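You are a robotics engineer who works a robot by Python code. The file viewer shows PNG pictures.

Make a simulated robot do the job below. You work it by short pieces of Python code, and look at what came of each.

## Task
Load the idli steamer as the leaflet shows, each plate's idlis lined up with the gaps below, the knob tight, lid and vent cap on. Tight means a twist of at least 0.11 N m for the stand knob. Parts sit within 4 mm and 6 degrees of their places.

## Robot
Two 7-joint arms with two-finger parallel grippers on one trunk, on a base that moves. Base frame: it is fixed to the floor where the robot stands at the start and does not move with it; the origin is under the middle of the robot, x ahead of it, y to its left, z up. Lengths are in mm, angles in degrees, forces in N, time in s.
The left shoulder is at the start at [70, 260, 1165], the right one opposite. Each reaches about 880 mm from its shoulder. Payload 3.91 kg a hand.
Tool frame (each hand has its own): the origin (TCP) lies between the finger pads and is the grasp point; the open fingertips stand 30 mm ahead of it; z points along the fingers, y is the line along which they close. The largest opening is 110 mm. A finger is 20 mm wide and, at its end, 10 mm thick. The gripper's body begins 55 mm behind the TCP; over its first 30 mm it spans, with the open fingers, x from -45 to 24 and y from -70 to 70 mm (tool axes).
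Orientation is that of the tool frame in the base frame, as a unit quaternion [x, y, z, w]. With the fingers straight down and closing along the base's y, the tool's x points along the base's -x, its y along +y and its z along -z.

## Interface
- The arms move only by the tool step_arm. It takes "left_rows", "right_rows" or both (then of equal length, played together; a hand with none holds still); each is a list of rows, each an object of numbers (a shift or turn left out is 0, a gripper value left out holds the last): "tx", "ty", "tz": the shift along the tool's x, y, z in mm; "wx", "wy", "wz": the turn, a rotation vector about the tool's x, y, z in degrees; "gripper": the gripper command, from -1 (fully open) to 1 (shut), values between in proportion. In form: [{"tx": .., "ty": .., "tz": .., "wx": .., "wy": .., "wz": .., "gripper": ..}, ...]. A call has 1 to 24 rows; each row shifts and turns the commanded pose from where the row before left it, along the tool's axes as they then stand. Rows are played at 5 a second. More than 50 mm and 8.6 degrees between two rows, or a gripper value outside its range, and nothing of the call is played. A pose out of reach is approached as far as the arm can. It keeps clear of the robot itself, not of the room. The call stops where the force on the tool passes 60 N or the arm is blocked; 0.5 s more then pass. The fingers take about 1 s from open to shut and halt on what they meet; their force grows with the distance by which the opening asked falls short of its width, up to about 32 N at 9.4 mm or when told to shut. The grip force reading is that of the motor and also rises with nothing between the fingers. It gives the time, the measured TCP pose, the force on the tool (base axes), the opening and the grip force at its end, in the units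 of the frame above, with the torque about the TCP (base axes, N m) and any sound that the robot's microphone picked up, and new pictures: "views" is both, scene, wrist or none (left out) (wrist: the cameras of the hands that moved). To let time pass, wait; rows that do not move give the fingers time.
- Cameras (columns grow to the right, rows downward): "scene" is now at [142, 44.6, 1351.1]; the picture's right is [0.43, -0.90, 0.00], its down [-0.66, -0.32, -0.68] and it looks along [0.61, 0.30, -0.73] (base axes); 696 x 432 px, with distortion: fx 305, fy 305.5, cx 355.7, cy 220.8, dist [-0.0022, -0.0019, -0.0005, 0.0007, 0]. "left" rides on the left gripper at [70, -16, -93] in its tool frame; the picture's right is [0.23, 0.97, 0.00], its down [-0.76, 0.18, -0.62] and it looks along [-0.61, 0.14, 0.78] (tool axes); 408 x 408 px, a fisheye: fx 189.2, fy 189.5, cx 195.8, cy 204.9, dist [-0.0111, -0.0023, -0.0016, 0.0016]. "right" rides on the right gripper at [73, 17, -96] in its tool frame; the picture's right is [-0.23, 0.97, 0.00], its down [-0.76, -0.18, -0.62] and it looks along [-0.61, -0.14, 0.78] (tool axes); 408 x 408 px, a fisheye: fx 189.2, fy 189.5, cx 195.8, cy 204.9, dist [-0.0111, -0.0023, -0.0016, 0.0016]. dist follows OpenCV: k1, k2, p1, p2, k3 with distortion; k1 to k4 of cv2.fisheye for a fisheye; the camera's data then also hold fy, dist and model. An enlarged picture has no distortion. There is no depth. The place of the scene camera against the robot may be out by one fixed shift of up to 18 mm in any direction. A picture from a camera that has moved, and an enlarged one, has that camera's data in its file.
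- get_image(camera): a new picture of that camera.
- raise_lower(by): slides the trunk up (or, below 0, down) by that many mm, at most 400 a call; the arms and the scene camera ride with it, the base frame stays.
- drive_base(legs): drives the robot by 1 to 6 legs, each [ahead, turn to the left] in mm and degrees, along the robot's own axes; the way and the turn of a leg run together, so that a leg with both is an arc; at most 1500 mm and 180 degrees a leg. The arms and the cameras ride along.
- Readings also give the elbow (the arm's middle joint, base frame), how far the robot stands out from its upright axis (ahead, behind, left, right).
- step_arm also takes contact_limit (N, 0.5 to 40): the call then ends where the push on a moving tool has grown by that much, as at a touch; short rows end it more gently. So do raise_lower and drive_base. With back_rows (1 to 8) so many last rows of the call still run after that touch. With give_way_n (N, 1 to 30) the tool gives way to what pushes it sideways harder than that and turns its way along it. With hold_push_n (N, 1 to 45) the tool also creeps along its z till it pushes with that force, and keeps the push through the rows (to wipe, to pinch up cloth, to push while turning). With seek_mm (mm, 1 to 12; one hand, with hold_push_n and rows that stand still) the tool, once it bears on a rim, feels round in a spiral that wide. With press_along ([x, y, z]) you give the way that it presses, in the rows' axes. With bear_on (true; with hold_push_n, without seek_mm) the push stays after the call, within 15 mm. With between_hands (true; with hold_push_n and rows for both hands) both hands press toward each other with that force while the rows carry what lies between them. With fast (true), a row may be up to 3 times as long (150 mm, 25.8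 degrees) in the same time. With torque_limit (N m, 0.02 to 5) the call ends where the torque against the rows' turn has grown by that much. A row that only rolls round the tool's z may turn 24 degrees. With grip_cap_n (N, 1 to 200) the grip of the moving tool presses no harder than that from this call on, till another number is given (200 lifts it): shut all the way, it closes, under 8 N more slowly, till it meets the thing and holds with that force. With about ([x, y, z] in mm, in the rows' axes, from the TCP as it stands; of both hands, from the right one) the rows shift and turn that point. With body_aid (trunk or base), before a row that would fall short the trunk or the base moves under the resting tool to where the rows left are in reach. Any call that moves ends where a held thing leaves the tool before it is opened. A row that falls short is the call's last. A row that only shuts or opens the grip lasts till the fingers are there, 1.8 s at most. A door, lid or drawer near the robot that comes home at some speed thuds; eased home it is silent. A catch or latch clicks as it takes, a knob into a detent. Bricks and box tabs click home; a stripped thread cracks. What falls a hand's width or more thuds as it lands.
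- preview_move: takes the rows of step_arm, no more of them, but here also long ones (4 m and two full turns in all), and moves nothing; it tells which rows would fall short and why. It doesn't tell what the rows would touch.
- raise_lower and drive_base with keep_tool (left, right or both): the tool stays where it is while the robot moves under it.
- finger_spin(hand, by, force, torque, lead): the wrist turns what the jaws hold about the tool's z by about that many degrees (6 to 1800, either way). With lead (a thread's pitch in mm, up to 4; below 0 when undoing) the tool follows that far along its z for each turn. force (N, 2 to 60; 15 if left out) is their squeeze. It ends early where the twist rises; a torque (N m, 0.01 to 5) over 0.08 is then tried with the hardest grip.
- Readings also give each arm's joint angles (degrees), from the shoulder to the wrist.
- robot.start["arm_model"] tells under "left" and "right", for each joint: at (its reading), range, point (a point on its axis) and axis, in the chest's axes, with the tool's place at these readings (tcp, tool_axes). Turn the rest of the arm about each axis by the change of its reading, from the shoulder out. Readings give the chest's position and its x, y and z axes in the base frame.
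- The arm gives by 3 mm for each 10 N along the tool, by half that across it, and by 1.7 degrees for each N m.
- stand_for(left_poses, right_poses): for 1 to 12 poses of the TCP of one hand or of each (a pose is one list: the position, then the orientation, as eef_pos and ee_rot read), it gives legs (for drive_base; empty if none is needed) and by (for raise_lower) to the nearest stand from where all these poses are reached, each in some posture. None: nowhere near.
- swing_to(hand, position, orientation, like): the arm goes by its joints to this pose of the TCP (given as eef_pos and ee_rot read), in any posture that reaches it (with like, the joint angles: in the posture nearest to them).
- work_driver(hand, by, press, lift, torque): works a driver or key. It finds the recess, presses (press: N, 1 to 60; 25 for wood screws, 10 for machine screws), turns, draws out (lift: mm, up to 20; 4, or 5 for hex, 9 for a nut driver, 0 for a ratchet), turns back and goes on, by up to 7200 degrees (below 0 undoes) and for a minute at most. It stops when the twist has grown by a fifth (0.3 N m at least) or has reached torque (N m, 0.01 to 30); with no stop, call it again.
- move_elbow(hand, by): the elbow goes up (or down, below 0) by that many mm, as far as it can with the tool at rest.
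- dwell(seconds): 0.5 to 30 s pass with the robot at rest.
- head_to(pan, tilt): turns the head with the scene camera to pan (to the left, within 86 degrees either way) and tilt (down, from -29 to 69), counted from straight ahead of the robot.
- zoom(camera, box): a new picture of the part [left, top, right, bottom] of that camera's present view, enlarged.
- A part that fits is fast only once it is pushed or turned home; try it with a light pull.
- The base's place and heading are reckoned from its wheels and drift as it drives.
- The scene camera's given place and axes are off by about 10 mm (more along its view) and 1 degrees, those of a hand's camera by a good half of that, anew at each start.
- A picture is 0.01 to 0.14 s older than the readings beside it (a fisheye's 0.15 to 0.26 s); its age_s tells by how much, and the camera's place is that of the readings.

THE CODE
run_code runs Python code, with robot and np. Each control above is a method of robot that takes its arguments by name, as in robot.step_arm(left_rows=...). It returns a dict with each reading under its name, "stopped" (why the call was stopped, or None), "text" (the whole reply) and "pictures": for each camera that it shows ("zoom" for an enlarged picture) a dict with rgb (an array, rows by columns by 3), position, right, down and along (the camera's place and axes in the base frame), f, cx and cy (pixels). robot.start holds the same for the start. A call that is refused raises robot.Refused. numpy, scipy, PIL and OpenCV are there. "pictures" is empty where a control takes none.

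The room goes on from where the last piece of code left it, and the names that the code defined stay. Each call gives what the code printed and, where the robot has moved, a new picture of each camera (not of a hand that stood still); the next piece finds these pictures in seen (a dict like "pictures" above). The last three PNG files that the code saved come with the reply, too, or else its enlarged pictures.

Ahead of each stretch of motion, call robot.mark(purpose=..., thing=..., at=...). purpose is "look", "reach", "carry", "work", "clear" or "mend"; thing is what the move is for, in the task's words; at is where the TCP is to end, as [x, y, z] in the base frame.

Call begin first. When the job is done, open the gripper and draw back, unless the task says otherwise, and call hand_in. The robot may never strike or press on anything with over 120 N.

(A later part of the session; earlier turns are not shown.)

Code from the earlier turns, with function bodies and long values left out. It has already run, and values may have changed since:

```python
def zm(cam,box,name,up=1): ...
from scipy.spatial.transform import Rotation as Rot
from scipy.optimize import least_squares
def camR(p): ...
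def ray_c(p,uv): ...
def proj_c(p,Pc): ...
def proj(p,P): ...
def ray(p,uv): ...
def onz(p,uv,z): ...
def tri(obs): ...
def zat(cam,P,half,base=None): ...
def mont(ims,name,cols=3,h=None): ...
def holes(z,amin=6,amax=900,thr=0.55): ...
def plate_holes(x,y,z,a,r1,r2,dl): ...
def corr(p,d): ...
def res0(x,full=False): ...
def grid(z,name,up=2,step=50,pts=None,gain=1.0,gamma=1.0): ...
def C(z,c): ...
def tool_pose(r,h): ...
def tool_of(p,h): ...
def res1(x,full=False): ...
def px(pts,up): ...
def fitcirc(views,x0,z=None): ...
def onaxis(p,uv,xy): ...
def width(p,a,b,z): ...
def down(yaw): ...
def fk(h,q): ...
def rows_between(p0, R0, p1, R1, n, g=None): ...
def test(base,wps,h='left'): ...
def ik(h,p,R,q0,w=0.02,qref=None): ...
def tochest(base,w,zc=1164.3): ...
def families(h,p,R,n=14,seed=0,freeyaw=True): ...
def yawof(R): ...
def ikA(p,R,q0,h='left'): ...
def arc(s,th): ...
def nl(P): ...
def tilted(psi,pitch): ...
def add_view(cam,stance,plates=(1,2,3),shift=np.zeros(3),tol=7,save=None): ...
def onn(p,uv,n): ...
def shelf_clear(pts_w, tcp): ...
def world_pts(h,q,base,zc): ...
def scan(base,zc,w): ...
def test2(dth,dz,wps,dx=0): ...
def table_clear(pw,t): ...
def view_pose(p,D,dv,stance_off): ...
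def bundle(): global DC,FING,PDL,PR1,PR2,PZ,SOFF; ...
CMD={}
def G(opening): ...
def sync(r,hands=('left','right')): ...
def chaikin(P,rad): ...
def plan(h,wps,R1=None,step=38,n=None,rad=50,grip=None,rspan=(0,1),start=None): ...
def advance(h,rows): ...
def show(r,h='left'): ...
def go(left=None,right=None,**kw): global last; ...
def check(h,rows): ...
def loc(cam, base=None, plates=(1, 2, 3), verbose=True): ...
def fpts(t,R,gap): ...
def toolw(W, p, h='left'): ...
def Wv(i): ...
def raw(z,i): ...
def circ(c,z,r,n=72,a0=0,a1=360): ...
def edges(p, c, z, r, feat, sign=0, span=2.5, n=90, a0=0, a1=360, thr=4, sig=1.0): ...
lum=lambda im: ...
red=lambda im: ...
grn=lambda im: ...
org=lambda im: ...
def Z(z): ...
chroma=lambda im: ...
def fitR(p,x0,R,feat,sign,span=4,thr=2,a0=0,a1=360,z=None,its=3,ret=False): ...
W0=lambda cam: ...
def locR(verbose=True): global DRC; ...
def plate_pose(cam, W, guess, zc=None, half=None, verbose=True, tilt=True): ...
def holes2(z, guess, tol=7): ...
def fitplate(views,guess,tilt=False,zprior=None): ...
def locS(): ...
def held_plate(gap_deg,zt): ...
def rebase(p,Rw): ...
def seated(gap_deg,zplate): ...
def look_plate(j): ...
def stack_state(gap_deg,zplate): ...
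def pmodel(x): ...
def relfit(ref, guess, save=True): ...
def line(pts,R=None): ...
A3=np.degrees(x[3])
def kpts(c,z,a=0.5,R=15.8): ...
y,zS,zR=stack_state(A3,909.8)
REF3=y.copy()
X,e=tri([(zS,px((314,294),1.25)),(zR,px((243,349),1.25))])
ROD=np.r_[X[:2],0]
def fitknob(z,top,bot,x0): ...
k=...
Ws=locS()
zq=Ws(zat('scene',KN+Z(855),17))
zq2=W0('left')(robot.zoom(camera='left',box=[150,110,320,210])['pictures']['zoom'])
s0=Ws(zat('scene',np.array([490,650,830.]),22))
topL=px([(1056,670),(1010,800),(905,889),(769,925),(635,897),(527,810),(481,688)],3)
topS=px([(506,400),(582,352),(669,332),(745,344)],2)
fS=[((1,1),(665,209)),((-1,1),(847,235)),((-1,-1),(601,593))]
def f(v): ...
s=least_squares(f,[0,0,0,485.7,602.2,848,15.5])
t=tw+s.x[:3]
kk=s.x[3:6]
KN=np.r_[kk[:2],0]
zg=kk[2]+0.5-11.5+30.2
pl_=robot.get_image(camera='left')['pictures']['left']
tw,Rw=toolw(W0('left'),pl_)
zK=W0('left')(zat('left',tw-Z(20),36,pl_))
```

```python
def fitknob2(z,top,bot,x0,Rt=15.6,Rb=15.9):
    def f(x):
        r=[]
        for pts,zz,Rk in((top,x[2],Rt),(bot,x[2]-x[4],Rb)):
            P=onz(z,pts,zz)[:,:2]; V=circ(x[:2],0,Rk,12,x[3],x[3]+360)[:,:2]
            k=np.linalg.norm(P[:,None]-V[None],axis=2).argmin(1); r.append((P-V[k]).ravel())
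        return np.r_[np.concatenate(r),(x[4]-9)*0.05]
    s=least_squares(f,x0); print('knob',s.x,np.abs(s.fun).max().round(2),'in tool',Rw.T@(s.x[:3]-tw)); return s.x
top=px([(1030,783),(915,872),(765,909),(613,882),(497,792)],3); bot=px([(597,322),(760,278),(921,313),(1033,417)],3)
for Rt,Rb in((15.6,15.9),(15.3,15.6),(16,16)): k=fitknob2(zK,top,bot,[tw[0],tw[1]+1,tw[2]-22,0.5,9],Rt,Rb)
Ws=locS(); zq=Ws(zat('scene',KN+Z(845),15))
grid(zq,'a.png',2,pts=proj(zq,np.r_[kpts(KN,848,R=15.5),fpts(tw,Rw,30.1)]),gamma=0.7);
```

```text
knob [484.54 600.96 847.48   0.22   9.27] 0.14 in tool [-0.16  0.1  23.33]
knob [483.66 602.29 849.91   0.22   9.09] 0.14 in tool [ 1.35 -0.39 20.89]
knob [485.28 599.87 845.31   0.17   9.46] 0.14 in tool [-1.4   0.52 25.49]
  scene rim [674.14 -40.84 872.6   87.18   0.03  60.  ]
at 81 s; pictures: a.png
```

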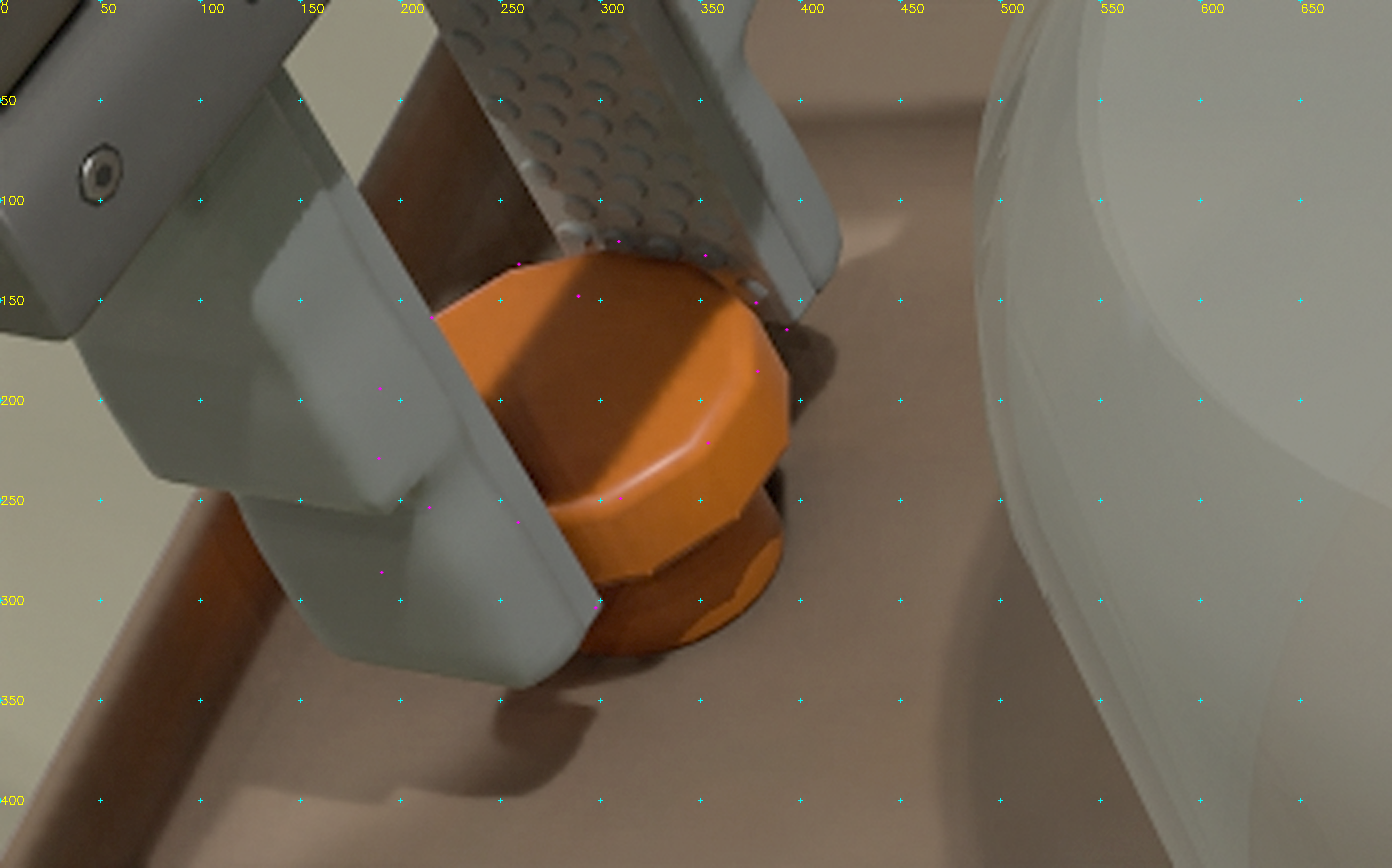

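```python
rebase([tw[0]+0.5,tw[1],871],Rw)
robot.mark(purpose='carry',thing='knob',at=list(ROD+Z(984)))
rows=plan('left',[KN+Z(1005),[530,330,1003],ROD+Z(1015),ROD+Z(991)],down(-60),rad=45,step=44,rspan=(0.15,0.85)); print(len(rows)); check('left',rows)
r=go(rows)
def refcams(ref):
    out={}
    for cam,W in(('scene',locS()),('right',locR(False))):
        z,hs=plate_pose(cam,W,ref[:4]); M=pmodel(ref)
        def f(d): return np.r_[np.concatenate([np.cross(M[k]-z['position']-d,ray(z,uv)[0]) for k,uv,c in hs]+[np.zeros(0)])/0.1,d/0.8]
        d=least_squares(f,np.zeros(3),loss='soft_l1').x; print('  ',cam,len(hs),'shift',d)
        def W2(p,W=W,d=d): q=W(p); q['position']=q['position']+d; return q
        out[cam]=W2
    return out
WW=refcams(REF3)
pl_=robot.get_image(camera='left')['pictures']['left']; tw,Rw=toolw(W0('left'),pl_)
v=plate_pose('left',W0('left'),REF3[:4]); xx=fitplate([v],REF3[:4]); t=tw+REF3[:3]-xx[:3]; print('tool',t,Rw[:,2].round(4).tolist(),'knob bottom',t+Rw@[0,0,47.9],'rod',ROD)
zS=WW['scene'](zat('scene',ROD+Z(945),14)); zR=WW['right'](zat('right',ROD+Z(940),24))
kb=t+Rw@[0,0,47.9]; pts=np.r_[circ(ROD,936.7,3,8),circ(kb,kb[2],10,16)]
grid(zS,'a.png',2,pts=proj(zS,pts),gamma=0.6); grid(zR,'b.png',3,pts=proj(zR,pts),gamma=0.6);
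```

```text
21
t 86.3 left [671.4, -38.5, 992.6] cmd [673.92 -40.28 991.  ] yaw -60.2 z [0.001, -0.005, -1.0] F [0.0, 0.4, -0.1] T [0.0, 0.0, -0.01] gap 30.1 gf 31.6 
   q [101.7, -13.2, -117.1, 57.9, -69.9, 25.3, 103.1] elbow [518.2, 145.1, 1311.8] chest z 1252.4 ["left joints allow a turn about the tool's z of: [300.0, -80.0]"]
  scene rim [673.94 -40.95 872.6   87.13   0.06  46.  ]
   scene 7 shift [-1.13  0.31  1.48]
   right 8 shift [-0.29 -0.17 -0.15]
  plate [673.14 -43.   910.01 -35.08] res 0.025 [6]
tool [671.89 -35.9  994.63] [0.0006, -0.0042, -1.0] knob bottom [671.92 -36.1  946.73] rod [673.92 -40.27   0.  ]
at 86 s; pictures: scene, left, a.png, b.png
```

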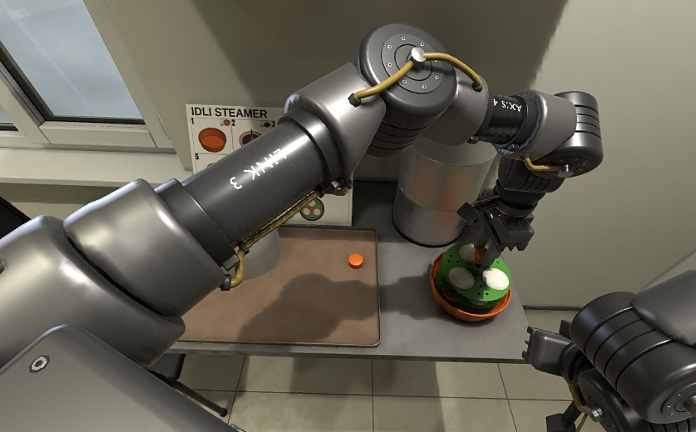

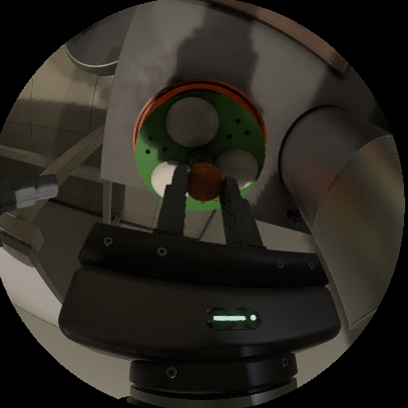

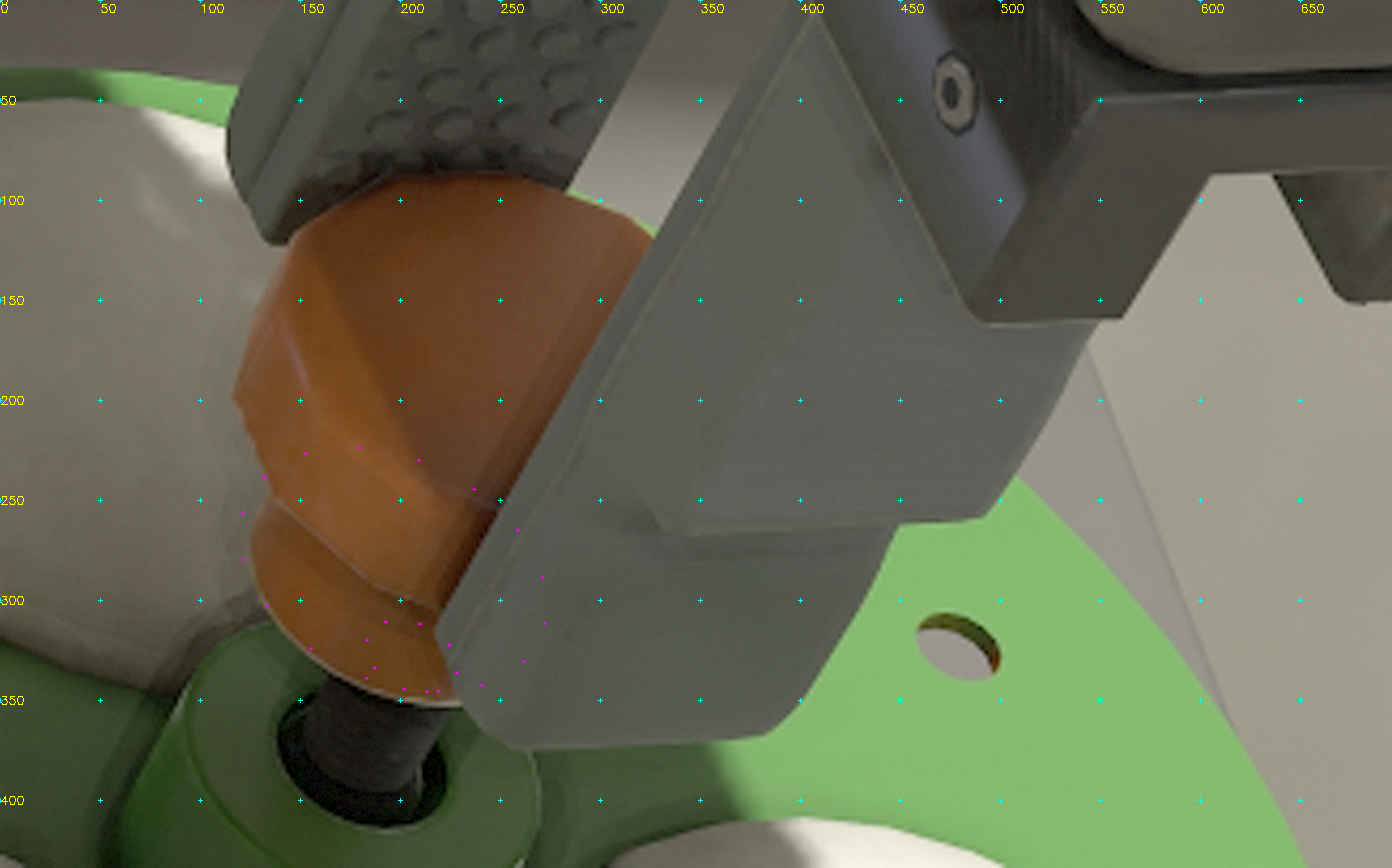

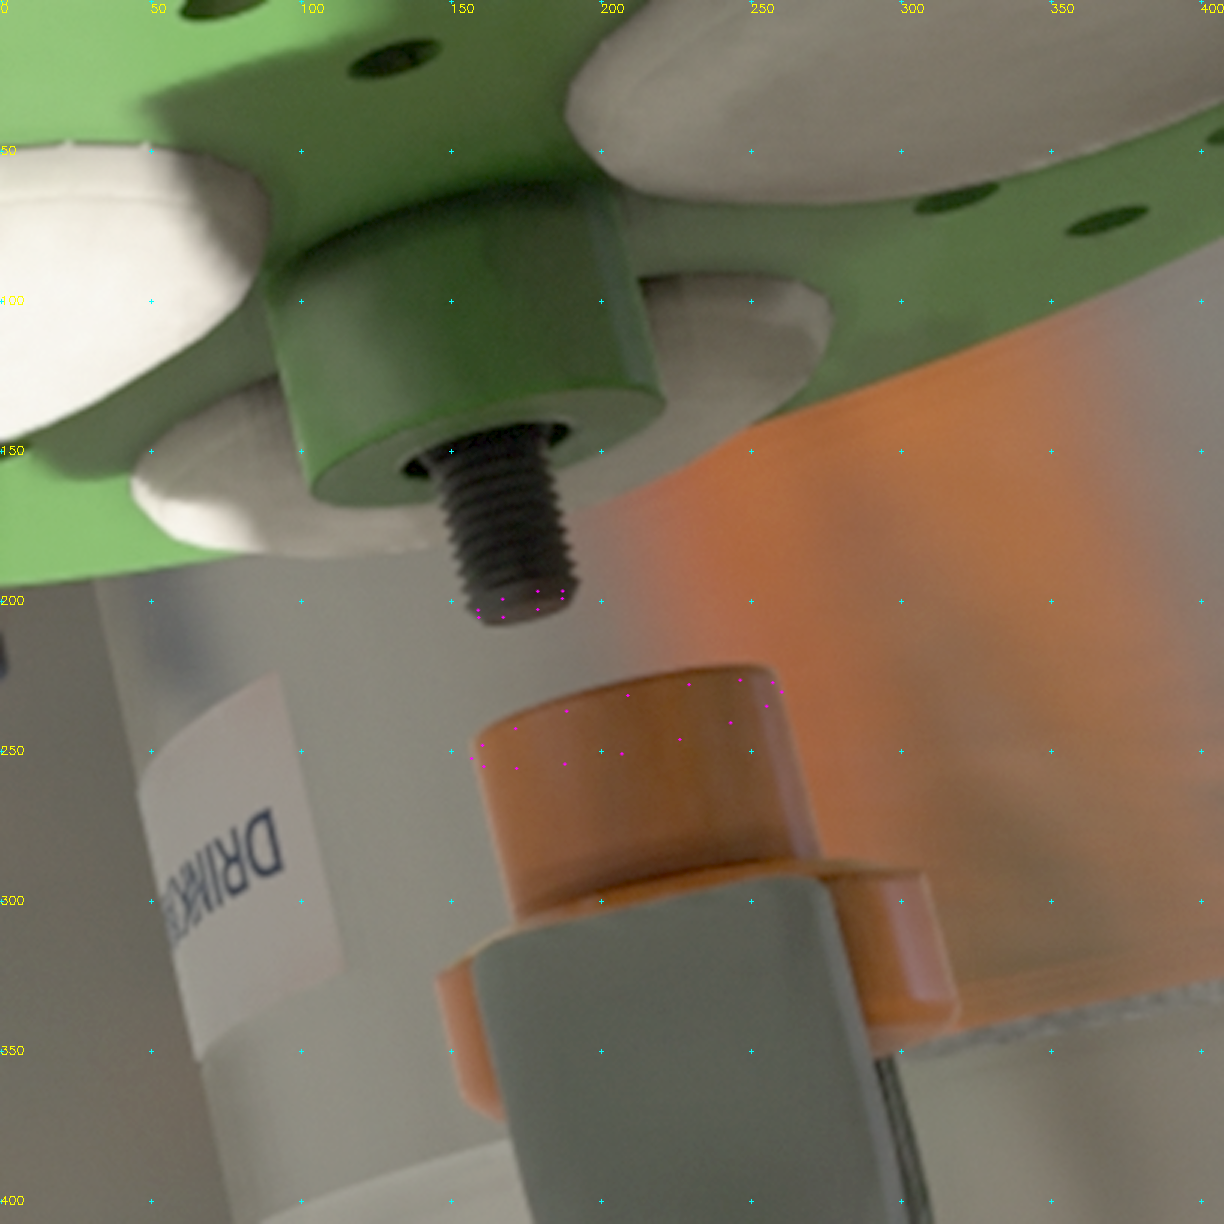

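```python
CMD['left']=[np.array([671.9,-36.2,945.9+48.7]),Rot.from_matrix(Rw)]
robot.mark(purpose='carry',thing='knob',at=list(ROD+Z(984)))
r=go(plan('left',[ROD+Z(987.5)],down(-60),n=2)+[dict(tz=0)])
def knob_look(zt=48.7,save=True):
    global tw,Rw
    WW=refcams(REF3)
    pl_=robot.get_image(camera='left')['pictures']['left']; tw,Rw=toolw(W0('left'),pl_)
    v=plate_pose('left',W0('left'),REF3[:4]); xx=fitplate([v],REF3[:4]); t=tw+REF3[:3]-xx[:3]; kb=t+Rw@[0,0,zt]
    print('tool',t,'yaw',yawof(Rw),Rw[:,2].round(4).tolist(),'knob bottom',kb,'rod',ROD)
    zS=WW['scene'](zat('scene',ROD+Z(940),14)); zR=WW['right'](zat('right',ROD+Z(938),22))
    pts=np.r_[circ(ROD,936.7,3,8),circ(kb,kb[2],10,16)]
    grid(zS,'a.png',1.5,pts=proj(zS,pts),gamma=0.6); grid(zR,'b.png',3,pts=proj(zR,pts),gamma=0.6)
    return t,zS,zR
t,zS,zR=knob_look()
```

```text
t 87.3 left [672.6, -42.8, 985.9] cmd [673.92 -40.27 987.5 ] yaw -60.2 z [-0.0, -0.004, -1.0] F [-0.4, 0.1, -0.3] T [0.02, 0.01, 0.03] gap 30.1 gf 32.3 
   q [100.8, -14.3, -117.8, 56.0, -69.6, 25.6, 102.6] elbow [516.7, 140.9, 1303.9] chest z 1252.4 ["left joints allow a turn about the tool's z of: [300.0, -80.0]"]
  scene rim [674.   -40.87 872.6   87.17   0.05  45.  ]
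   scene 7 shift [-1.43  0.41  1.99]
   right 8 shift [ 0.25 -0.1  -0.47]
  plate [673.93 -41.92 907.97 -35.1 ] res 0.042 [6]
tool [672.37 -40.32 988.02] yaw -60.08809426573118 [0.0016, -0.0043, -1.0] knob bottom [672.45 -40.53 939.32] rod [673.92 -40.27   0.  ]
at 87 s; pictures: scene, left, a.png, b.png
```

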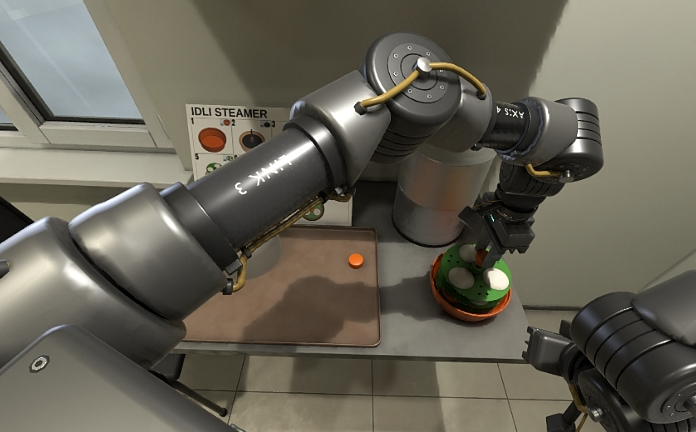

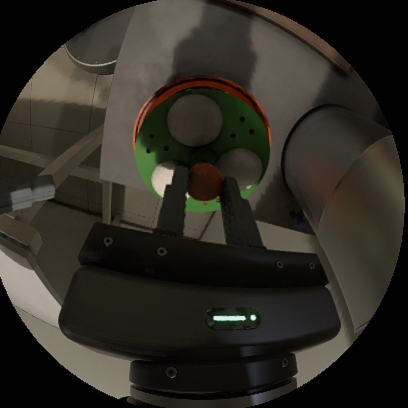

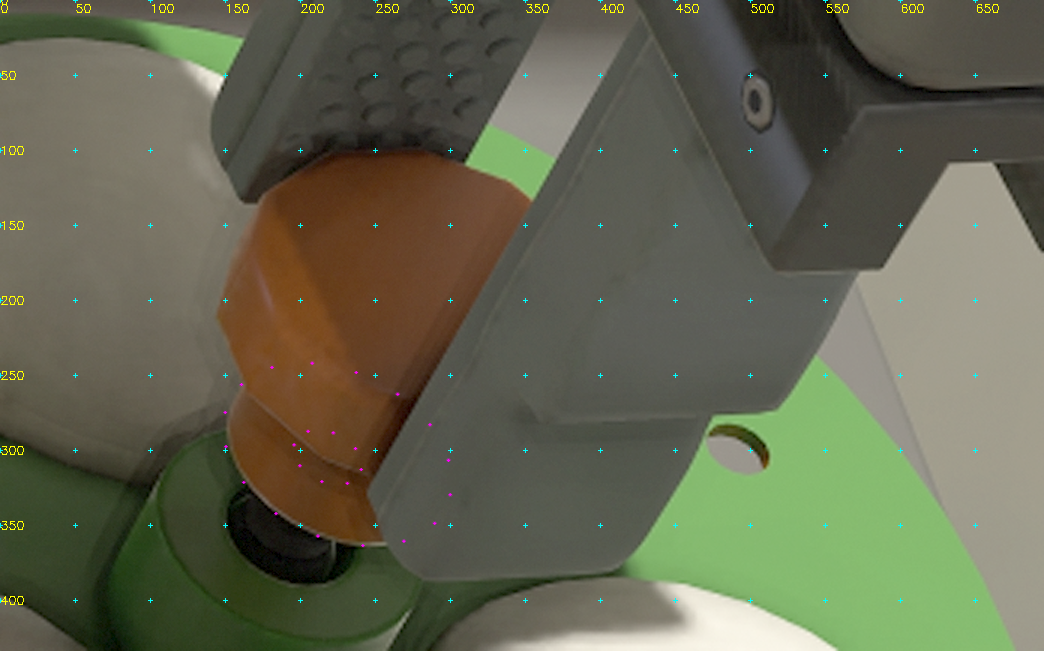

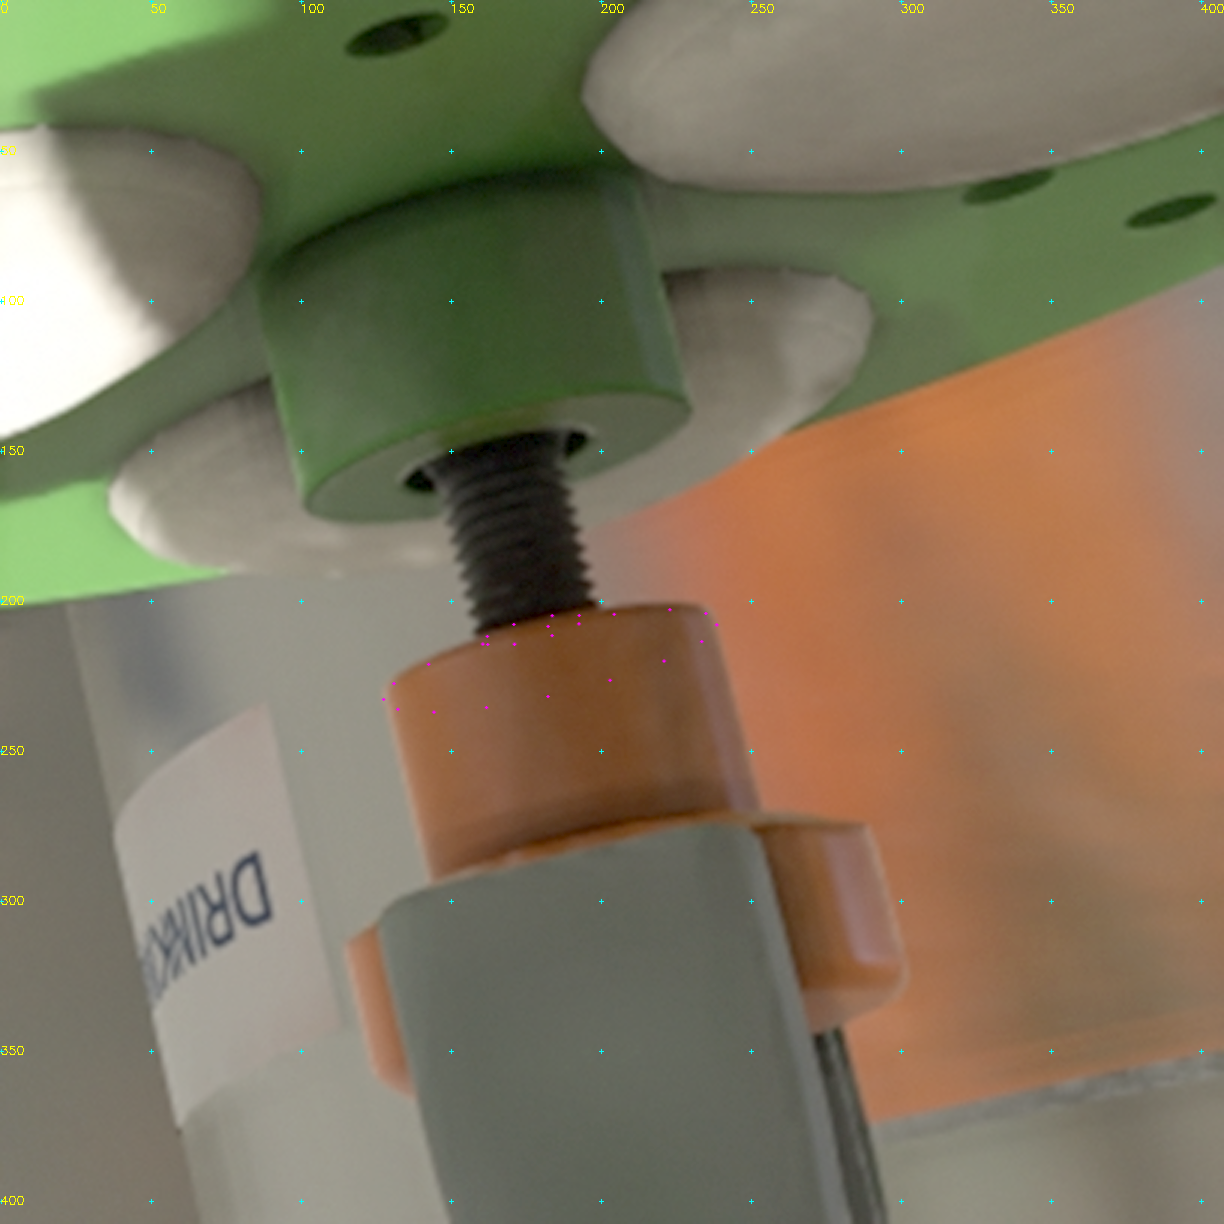

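```python
CMD['left'][0]=t.copy()
robot.mark(purpose='carry',thing='knob',at=list(ROD+Z(983)))
a=t+[1.1,0.3,0]
r=go(line([a-Z(0.7),a-Z(2.5),a-Z(4.5),a-Z(6.5),a-Z(8.5),a-Z(10.5),a-Z(12.5)]),contact_limit=4)
t,zS,zR=knob_look()
```

```text
t 89.4 left [674.8, -43.0, 976.5] cmd [674.8 -43.  976.5] yaw -60.3 z [0.004, -0.0, -1.0] F [0.6, -0.4, -0.1] T [0.01, -0.06, 0.04] gap 30.1 gf 32.2 
   q [99.7, -14.8, -118.4, 54.9, -69.1, 25.0, 102.2] elbow [516.7, 136.0, 1299.1] chest z 1252.3 ["left joints allow a turn about the tool's z of: [300.0, -80.0]", "stopped in row 7 (left hand): the force on the tool changed by as much as was asked; the commanded pose now lies on the row's line, as far along as the tool got"]
  scene rim [674.08 -40.75 872.6   87.17   0.06  44.  ]
   scene 6 shift [-1.67  2.15  1.8 ]
   right 8 shift [-0.46  1.48 -0.2 ]
  plate [672.49 -43.47 909.48 -35.03] res 0.051 [7]
tool [673.72 -39.87 978.46] yaw -60.164092268041074 [0.0014, -0.0036, -1.0] knob bottom [673.79 -40.04 929.76] rod [673.92 -40.27   0.  ]
at 89 s; pictures: scene, left, a.png, b.png
```

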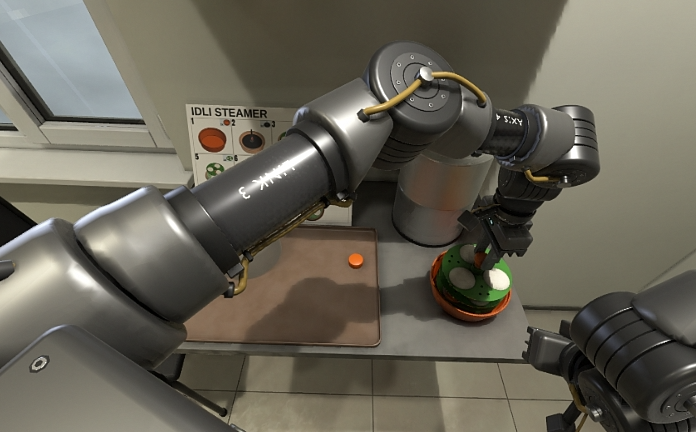

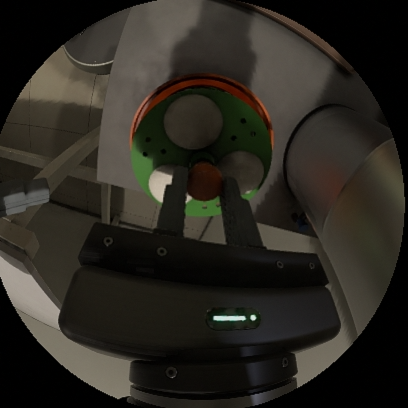

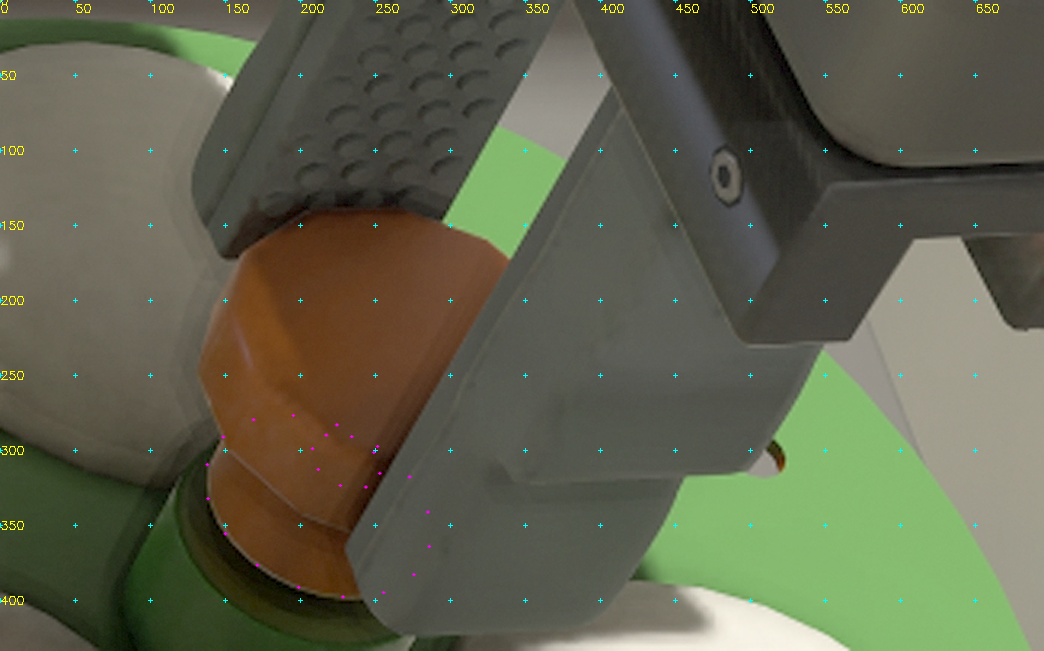

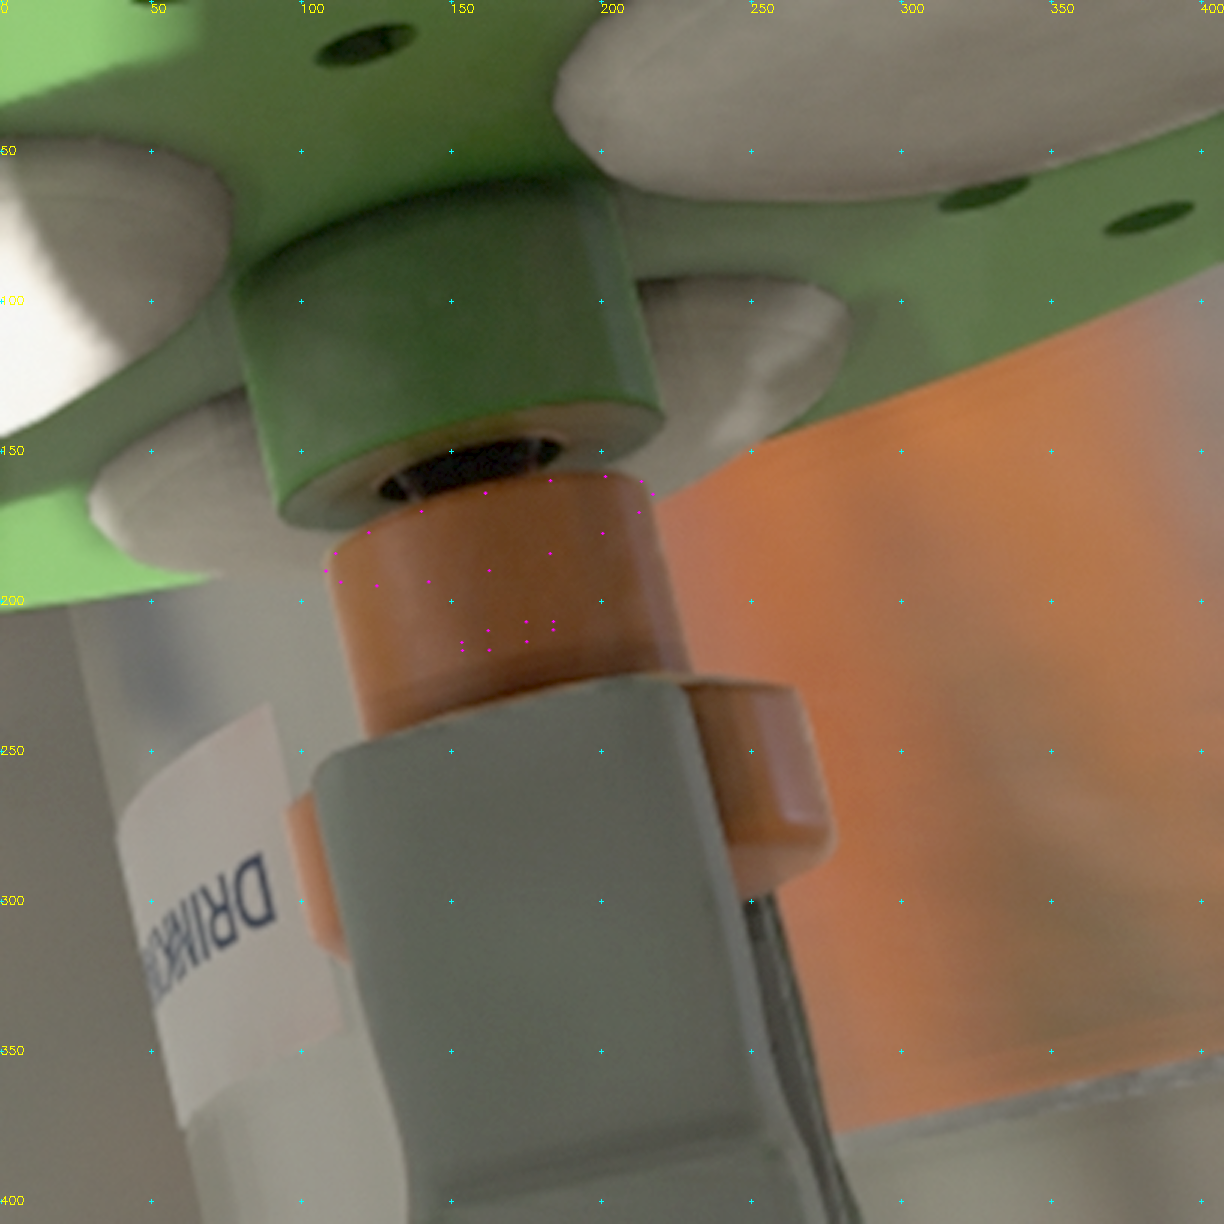

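```python
robot.mark(purpose='work',thing='knob',at=list(ROD+Z(975)))
d=CMD['left'][1].inv().apply([0,0.8,0])
rows=[dict(tx=float(d[0]),ty=float(d[1]),wz=10.)]+[dict(wz=20.)]*13
r=go(rows,hold_push_n=4,torque_limit=0.14)
def stack_look(name='b.png'):
    global y
    Ws=locS(); Wr=locR(False); g=[674,-41,910,np.radians(A3)]
    vs=plate_pose('scene',Ws,g); vr=plate_pose('right',Wr,g); y=fitplate([vs,vr],g,True)
    zR=Wr(zat('right',np.array([674,-41,925.]),28)); grid(zR,name,3,gamma=0.6,pts=proj(zR,[np.r_[y[:2],y[2]+15.7+k] for k in range(0,31,5)])); return zR
zR=stack_look()
```

```text
t 92.7 left [674.5, -42.4, 976.3] cmd [674.5 -42.4 976.3] yaw 29.7 z [0.003, 0.003, -1.0] F [-0.3, -0.9, 2.9] T [0.03, -0.02, 0.0] gap 30.1 gf 32.1 
   q [111.6, -20.6, -147.9, 67.0, -30.7, 40.6, -140.2] elbow [493.6, 110.4, 1357.8] chest z 1252.4 ["left joints allow a turn about the tool's z of: [30.0, -350.0]"]
  scene rim [674.09 -40.73 872.6   87.18   0.06  48.  ]
  plate [673.06 -41.45 910.95 -35.41  -0.18   0.15] res 0.059 [7, 9]
at 93 s; pictures: scene, left, b.png
```

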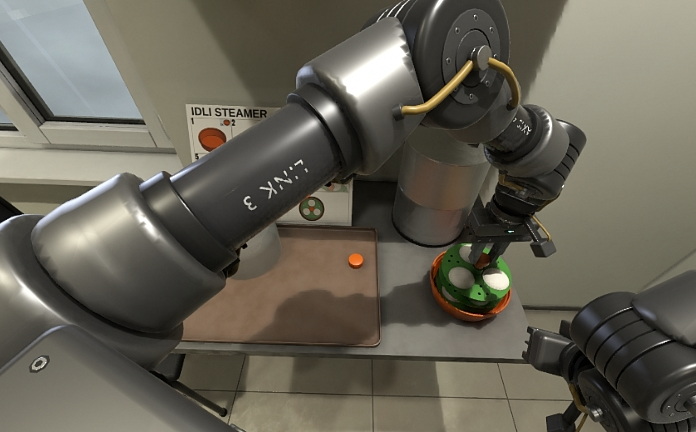

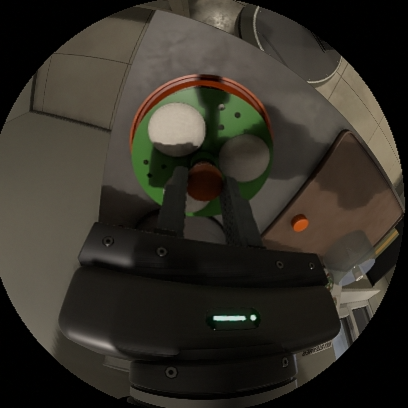

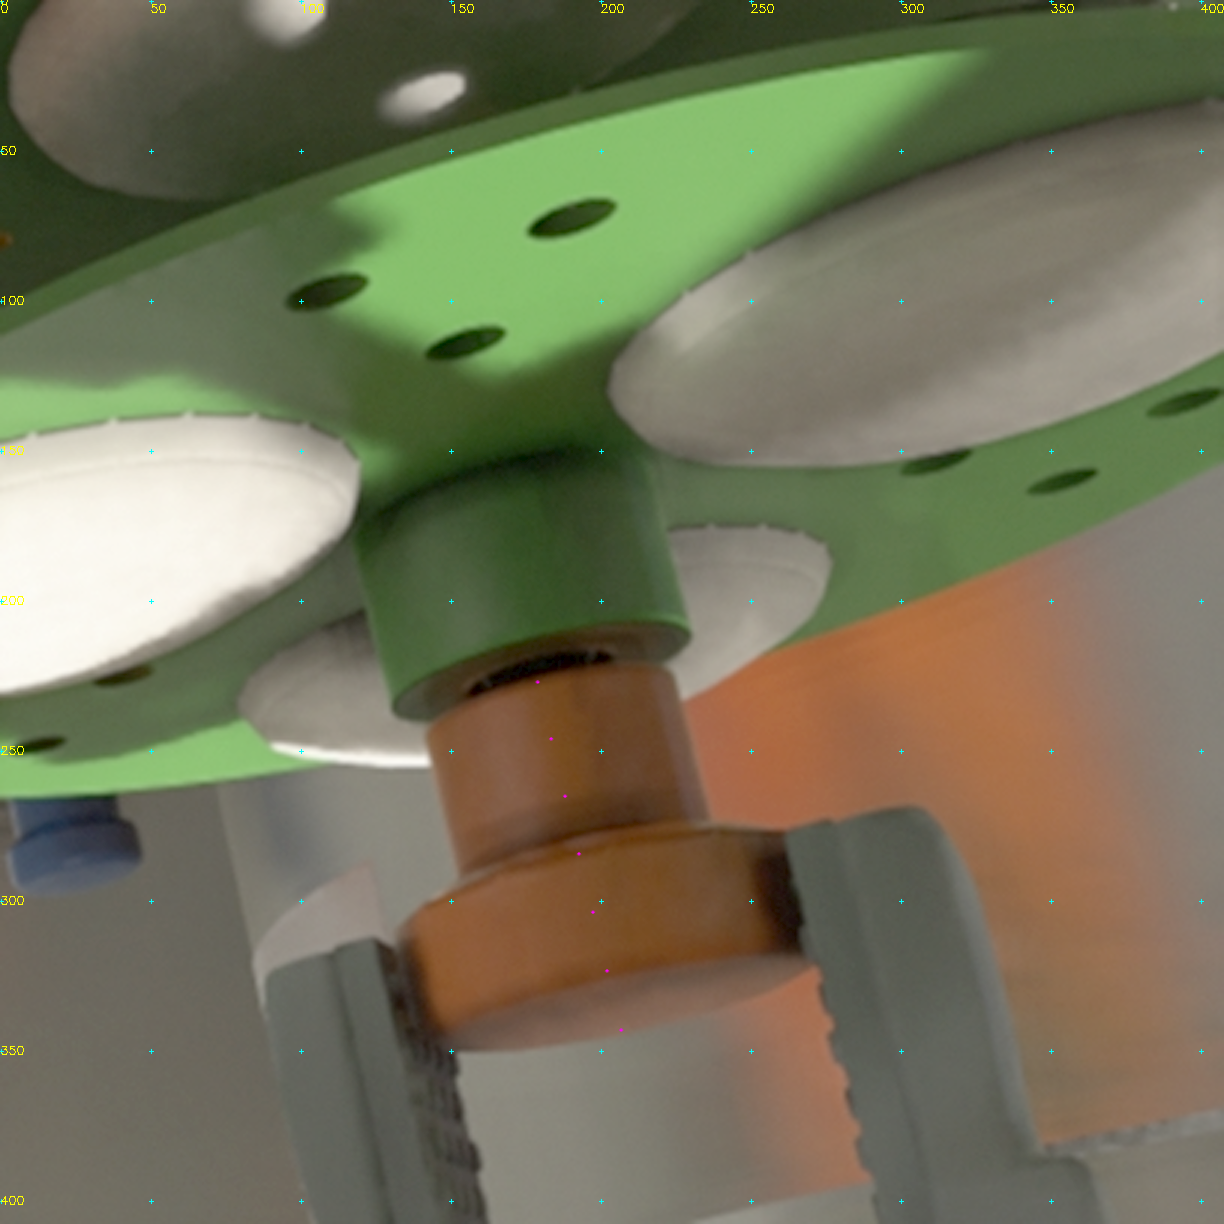

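```python
robot.mark(purpose='work',thing='knob',at=list(ROD+Z(974)))
def regrip(back,dz=0.0,dxy=(0,0)):
    n=int(np.ceil(back/23.)); d=CMD['left'][1].inv().apply([dxy[0],dxy[1],-dz])
    rows=[dict(gripper=G(40))]+[dict(wz=-back/n) for i in range(n)]
    rows[1].update(tx=float(d[0]),ty=float(d[1]),tz=float(d[2]))
    return go(rows+[dict(tz=0)])
def centre_err():
    global tw,Rw
    pl_=robot.get_image(camera='left')['pictures']['left']; tw,Rw=toolw(W0('left'),pl_)
    g=[674,-41,910,np.radians(A3)]; v=plate_pose('left',W0('left'),g); xx=fitplate([v],g)
    e=xx[:3]-(tw+Rw@[0,0,25]); print('  plate minus grip point',e,'tool z',Rw[:,2].round(4).tolist(),'yaw',yawof(Rw)); return e,xx
e,xx=centre_err()
r=regrip(300,dz=0.8)
e,xx=centre_err()
```

```text
plate [675.43 -41.01 908.18 -40.33] res 0.04 [6]
  plate minus grip point [ -0.68  -0.4  -41.51] tool z [0.0027, 0.003, -1.0] yaw 29.758504442403712
t 96.6 left [675.2, -42.1, 974.3] cmd [674.5 -42.4 975.5] yaw -30.0 z [0.001, 0.004, -1.0] F [-0.5, 0.5, 0.8] T [-0.03, -0.01, 0.02] gap 39.9 gf 0.0 
   q [97.9, -14.6, -114.6, 52.5, -73.0, 22.0, 129.1] elbow [516.3, 134.0, 1288.2] chest z 1249.7 ["left joints allow a turn about the tool's z of: [330.0, -50.0]"]
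  plate [675.6  -44.09 907.53 -32.21] res 0.051 [8]
  plate minus grip point [ -0.69  -0.88 -39.62] tool z [0.0015, 0.0025, -1.0] yaw -29.959882569382962
at 97 s; pictures: scene, left, 464_zoom.png, 468_zoom.png
```

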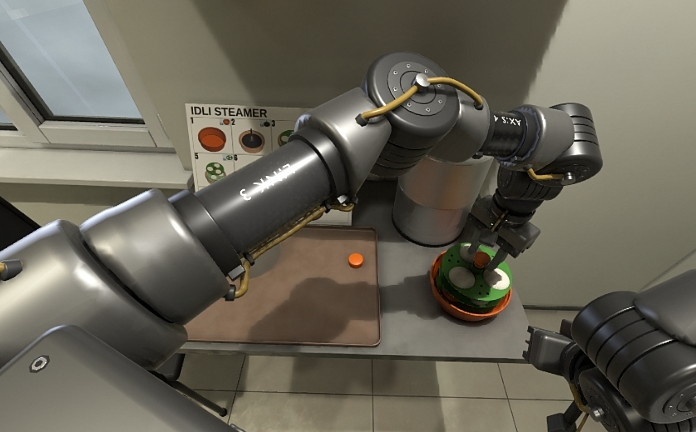

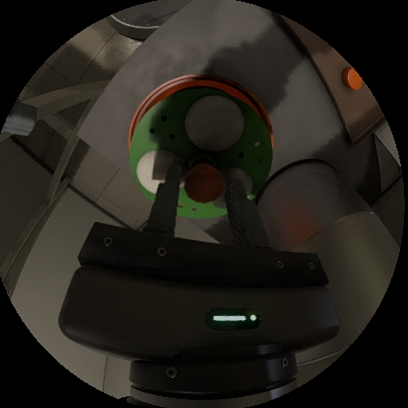

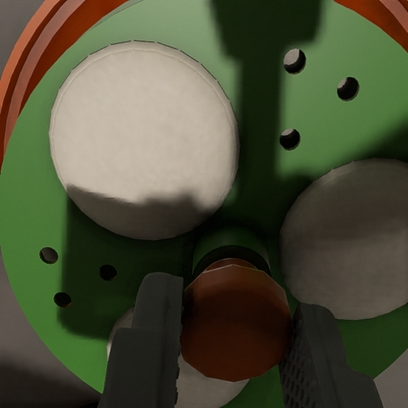

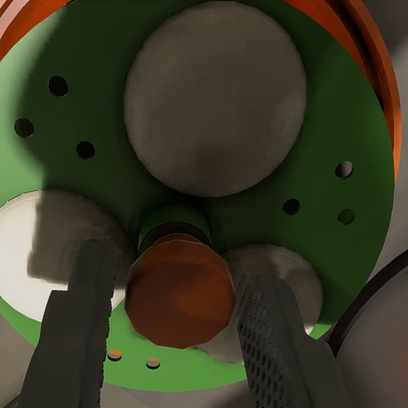

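```python
zR=stack_look()
e,xx=centre_err()
p=robot.get_image(camera='left')['pictures']['left']; print(p['age_s'])
```

```text
scene rim [674.22 -40.77 872.6   87.2    0.06  46.  ]
  plate [672.96 -41.43 911.06 -35.62  -0.31   0.1 ] res 0.049 [6, 8]
  plate [675.57 -44.05 907.62 -32.21] res 0.047 [8]
  plate minus grip point [ -0.72  -0.85 -39.53] tool z [0.0015, 0.0025, -1.0] yaw -29.959882569382962
0.206
at 97 s; pictures: b.png
```

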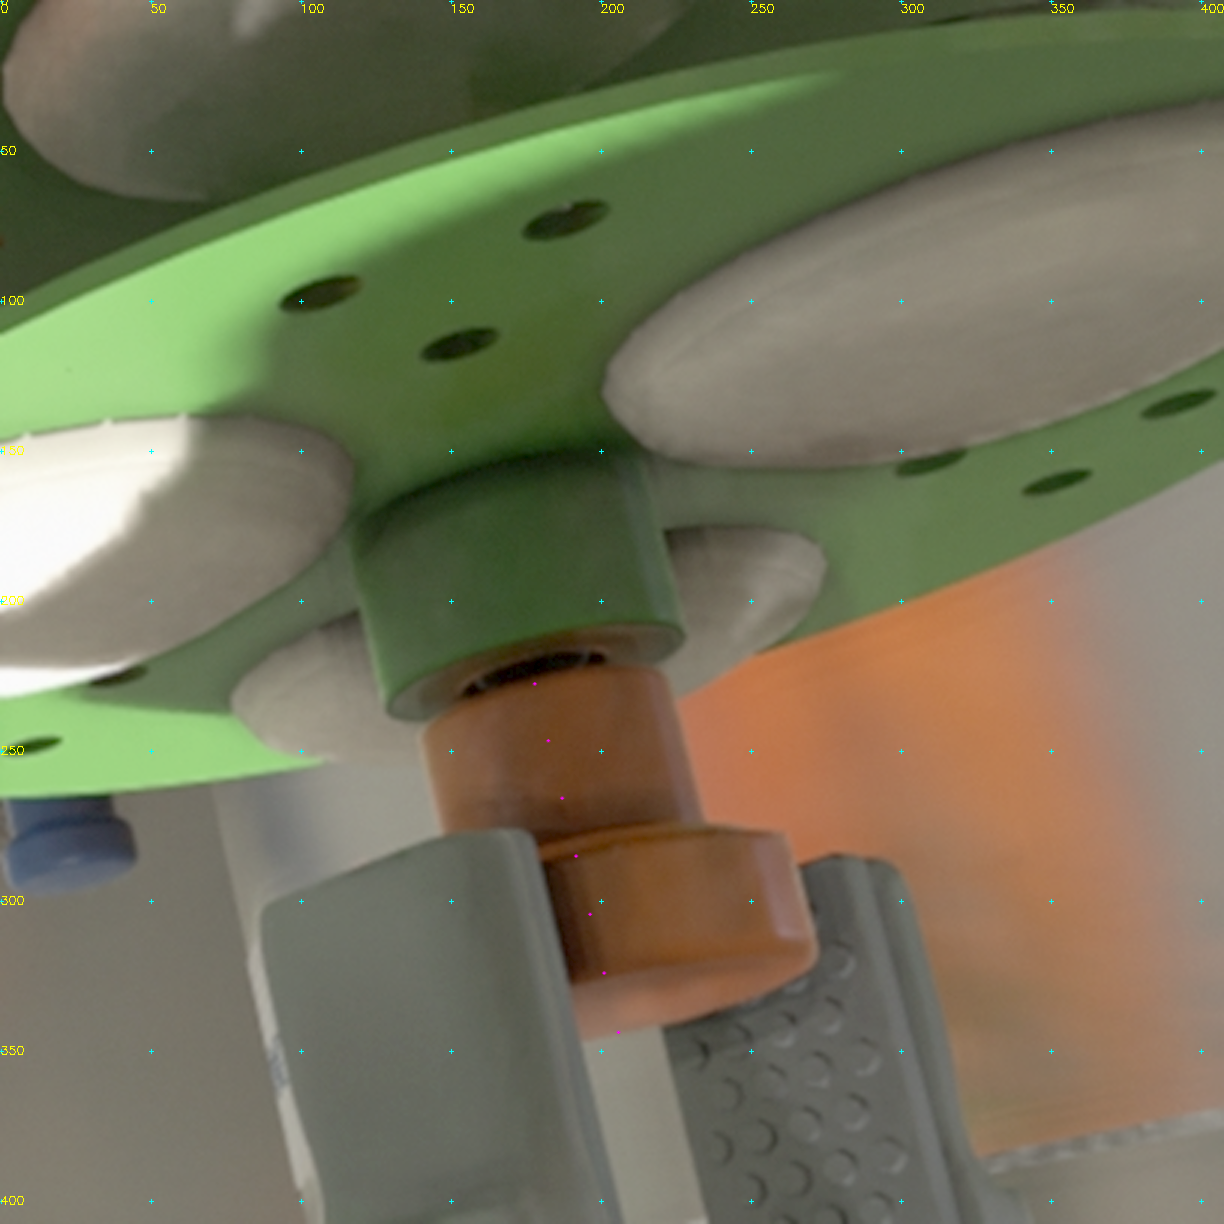

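```python
robot.mark(purpose='work',thing='knob',at=list(ROD+Z(973)))
d=CMD['left'][1].inv().apply([-0.5,-0.4,0])
r=go([dict(tx=float(d[0]),ty=float(d[1]),gripper=G(34)),dict(gripper=1.0)])
r=go([dict(wz=10.)]+[dict(wz=20.)]*14+[dict(wz=10.)],hold_push_n=3,torque_limit=0.09)
zR=stack_look()
```

```text
t 97.4 left [673.2, -41.9, 972.5] cmd [674.  -42.8 975.5] yaw -30.0 z [0.001, 0.002, -1.0] F [-1.6, -0.2, 1.0] T [-0.02, 0.03, -0.01] gap 30.3 gf 32.0 
   q [97.9, -14.6, -114.5, 52.7, -73.1, 21.8, 129.2] elbow [516.3, 134.0, 1288.2] chest z 1249.7 ["left joints allow a turn about the tool's z of: [330.0, -50.0]"]
t 101.1 left [674.4, -43.0, 971.9] cmd [674.4 -43.  971.9] yaw 29.5 z [-0.001, 0.004, -1.0] F [-0.3, -1.1, 3.6] T [0.05, 0.06, 0.01] gap 30.2 gf 32.1 
   q [111.3, -20.7, -147.8, 66.8, -30.9, 40.6, -140.5] elbow [496.2, 106.7, 1352.3] chest z 1249.7 ["left joints allow a turn about the tool's z of: [30.0, -350.0]"]
  scene rim [674.08 -40.73 872.6   87.16   0.06  43.  ]
  plate [672.61 -41.58 911.17 -35.48  -0.17   0.17] res 0.076 [7, 9]
at 101 s; pictures: scene, left, b.png
```

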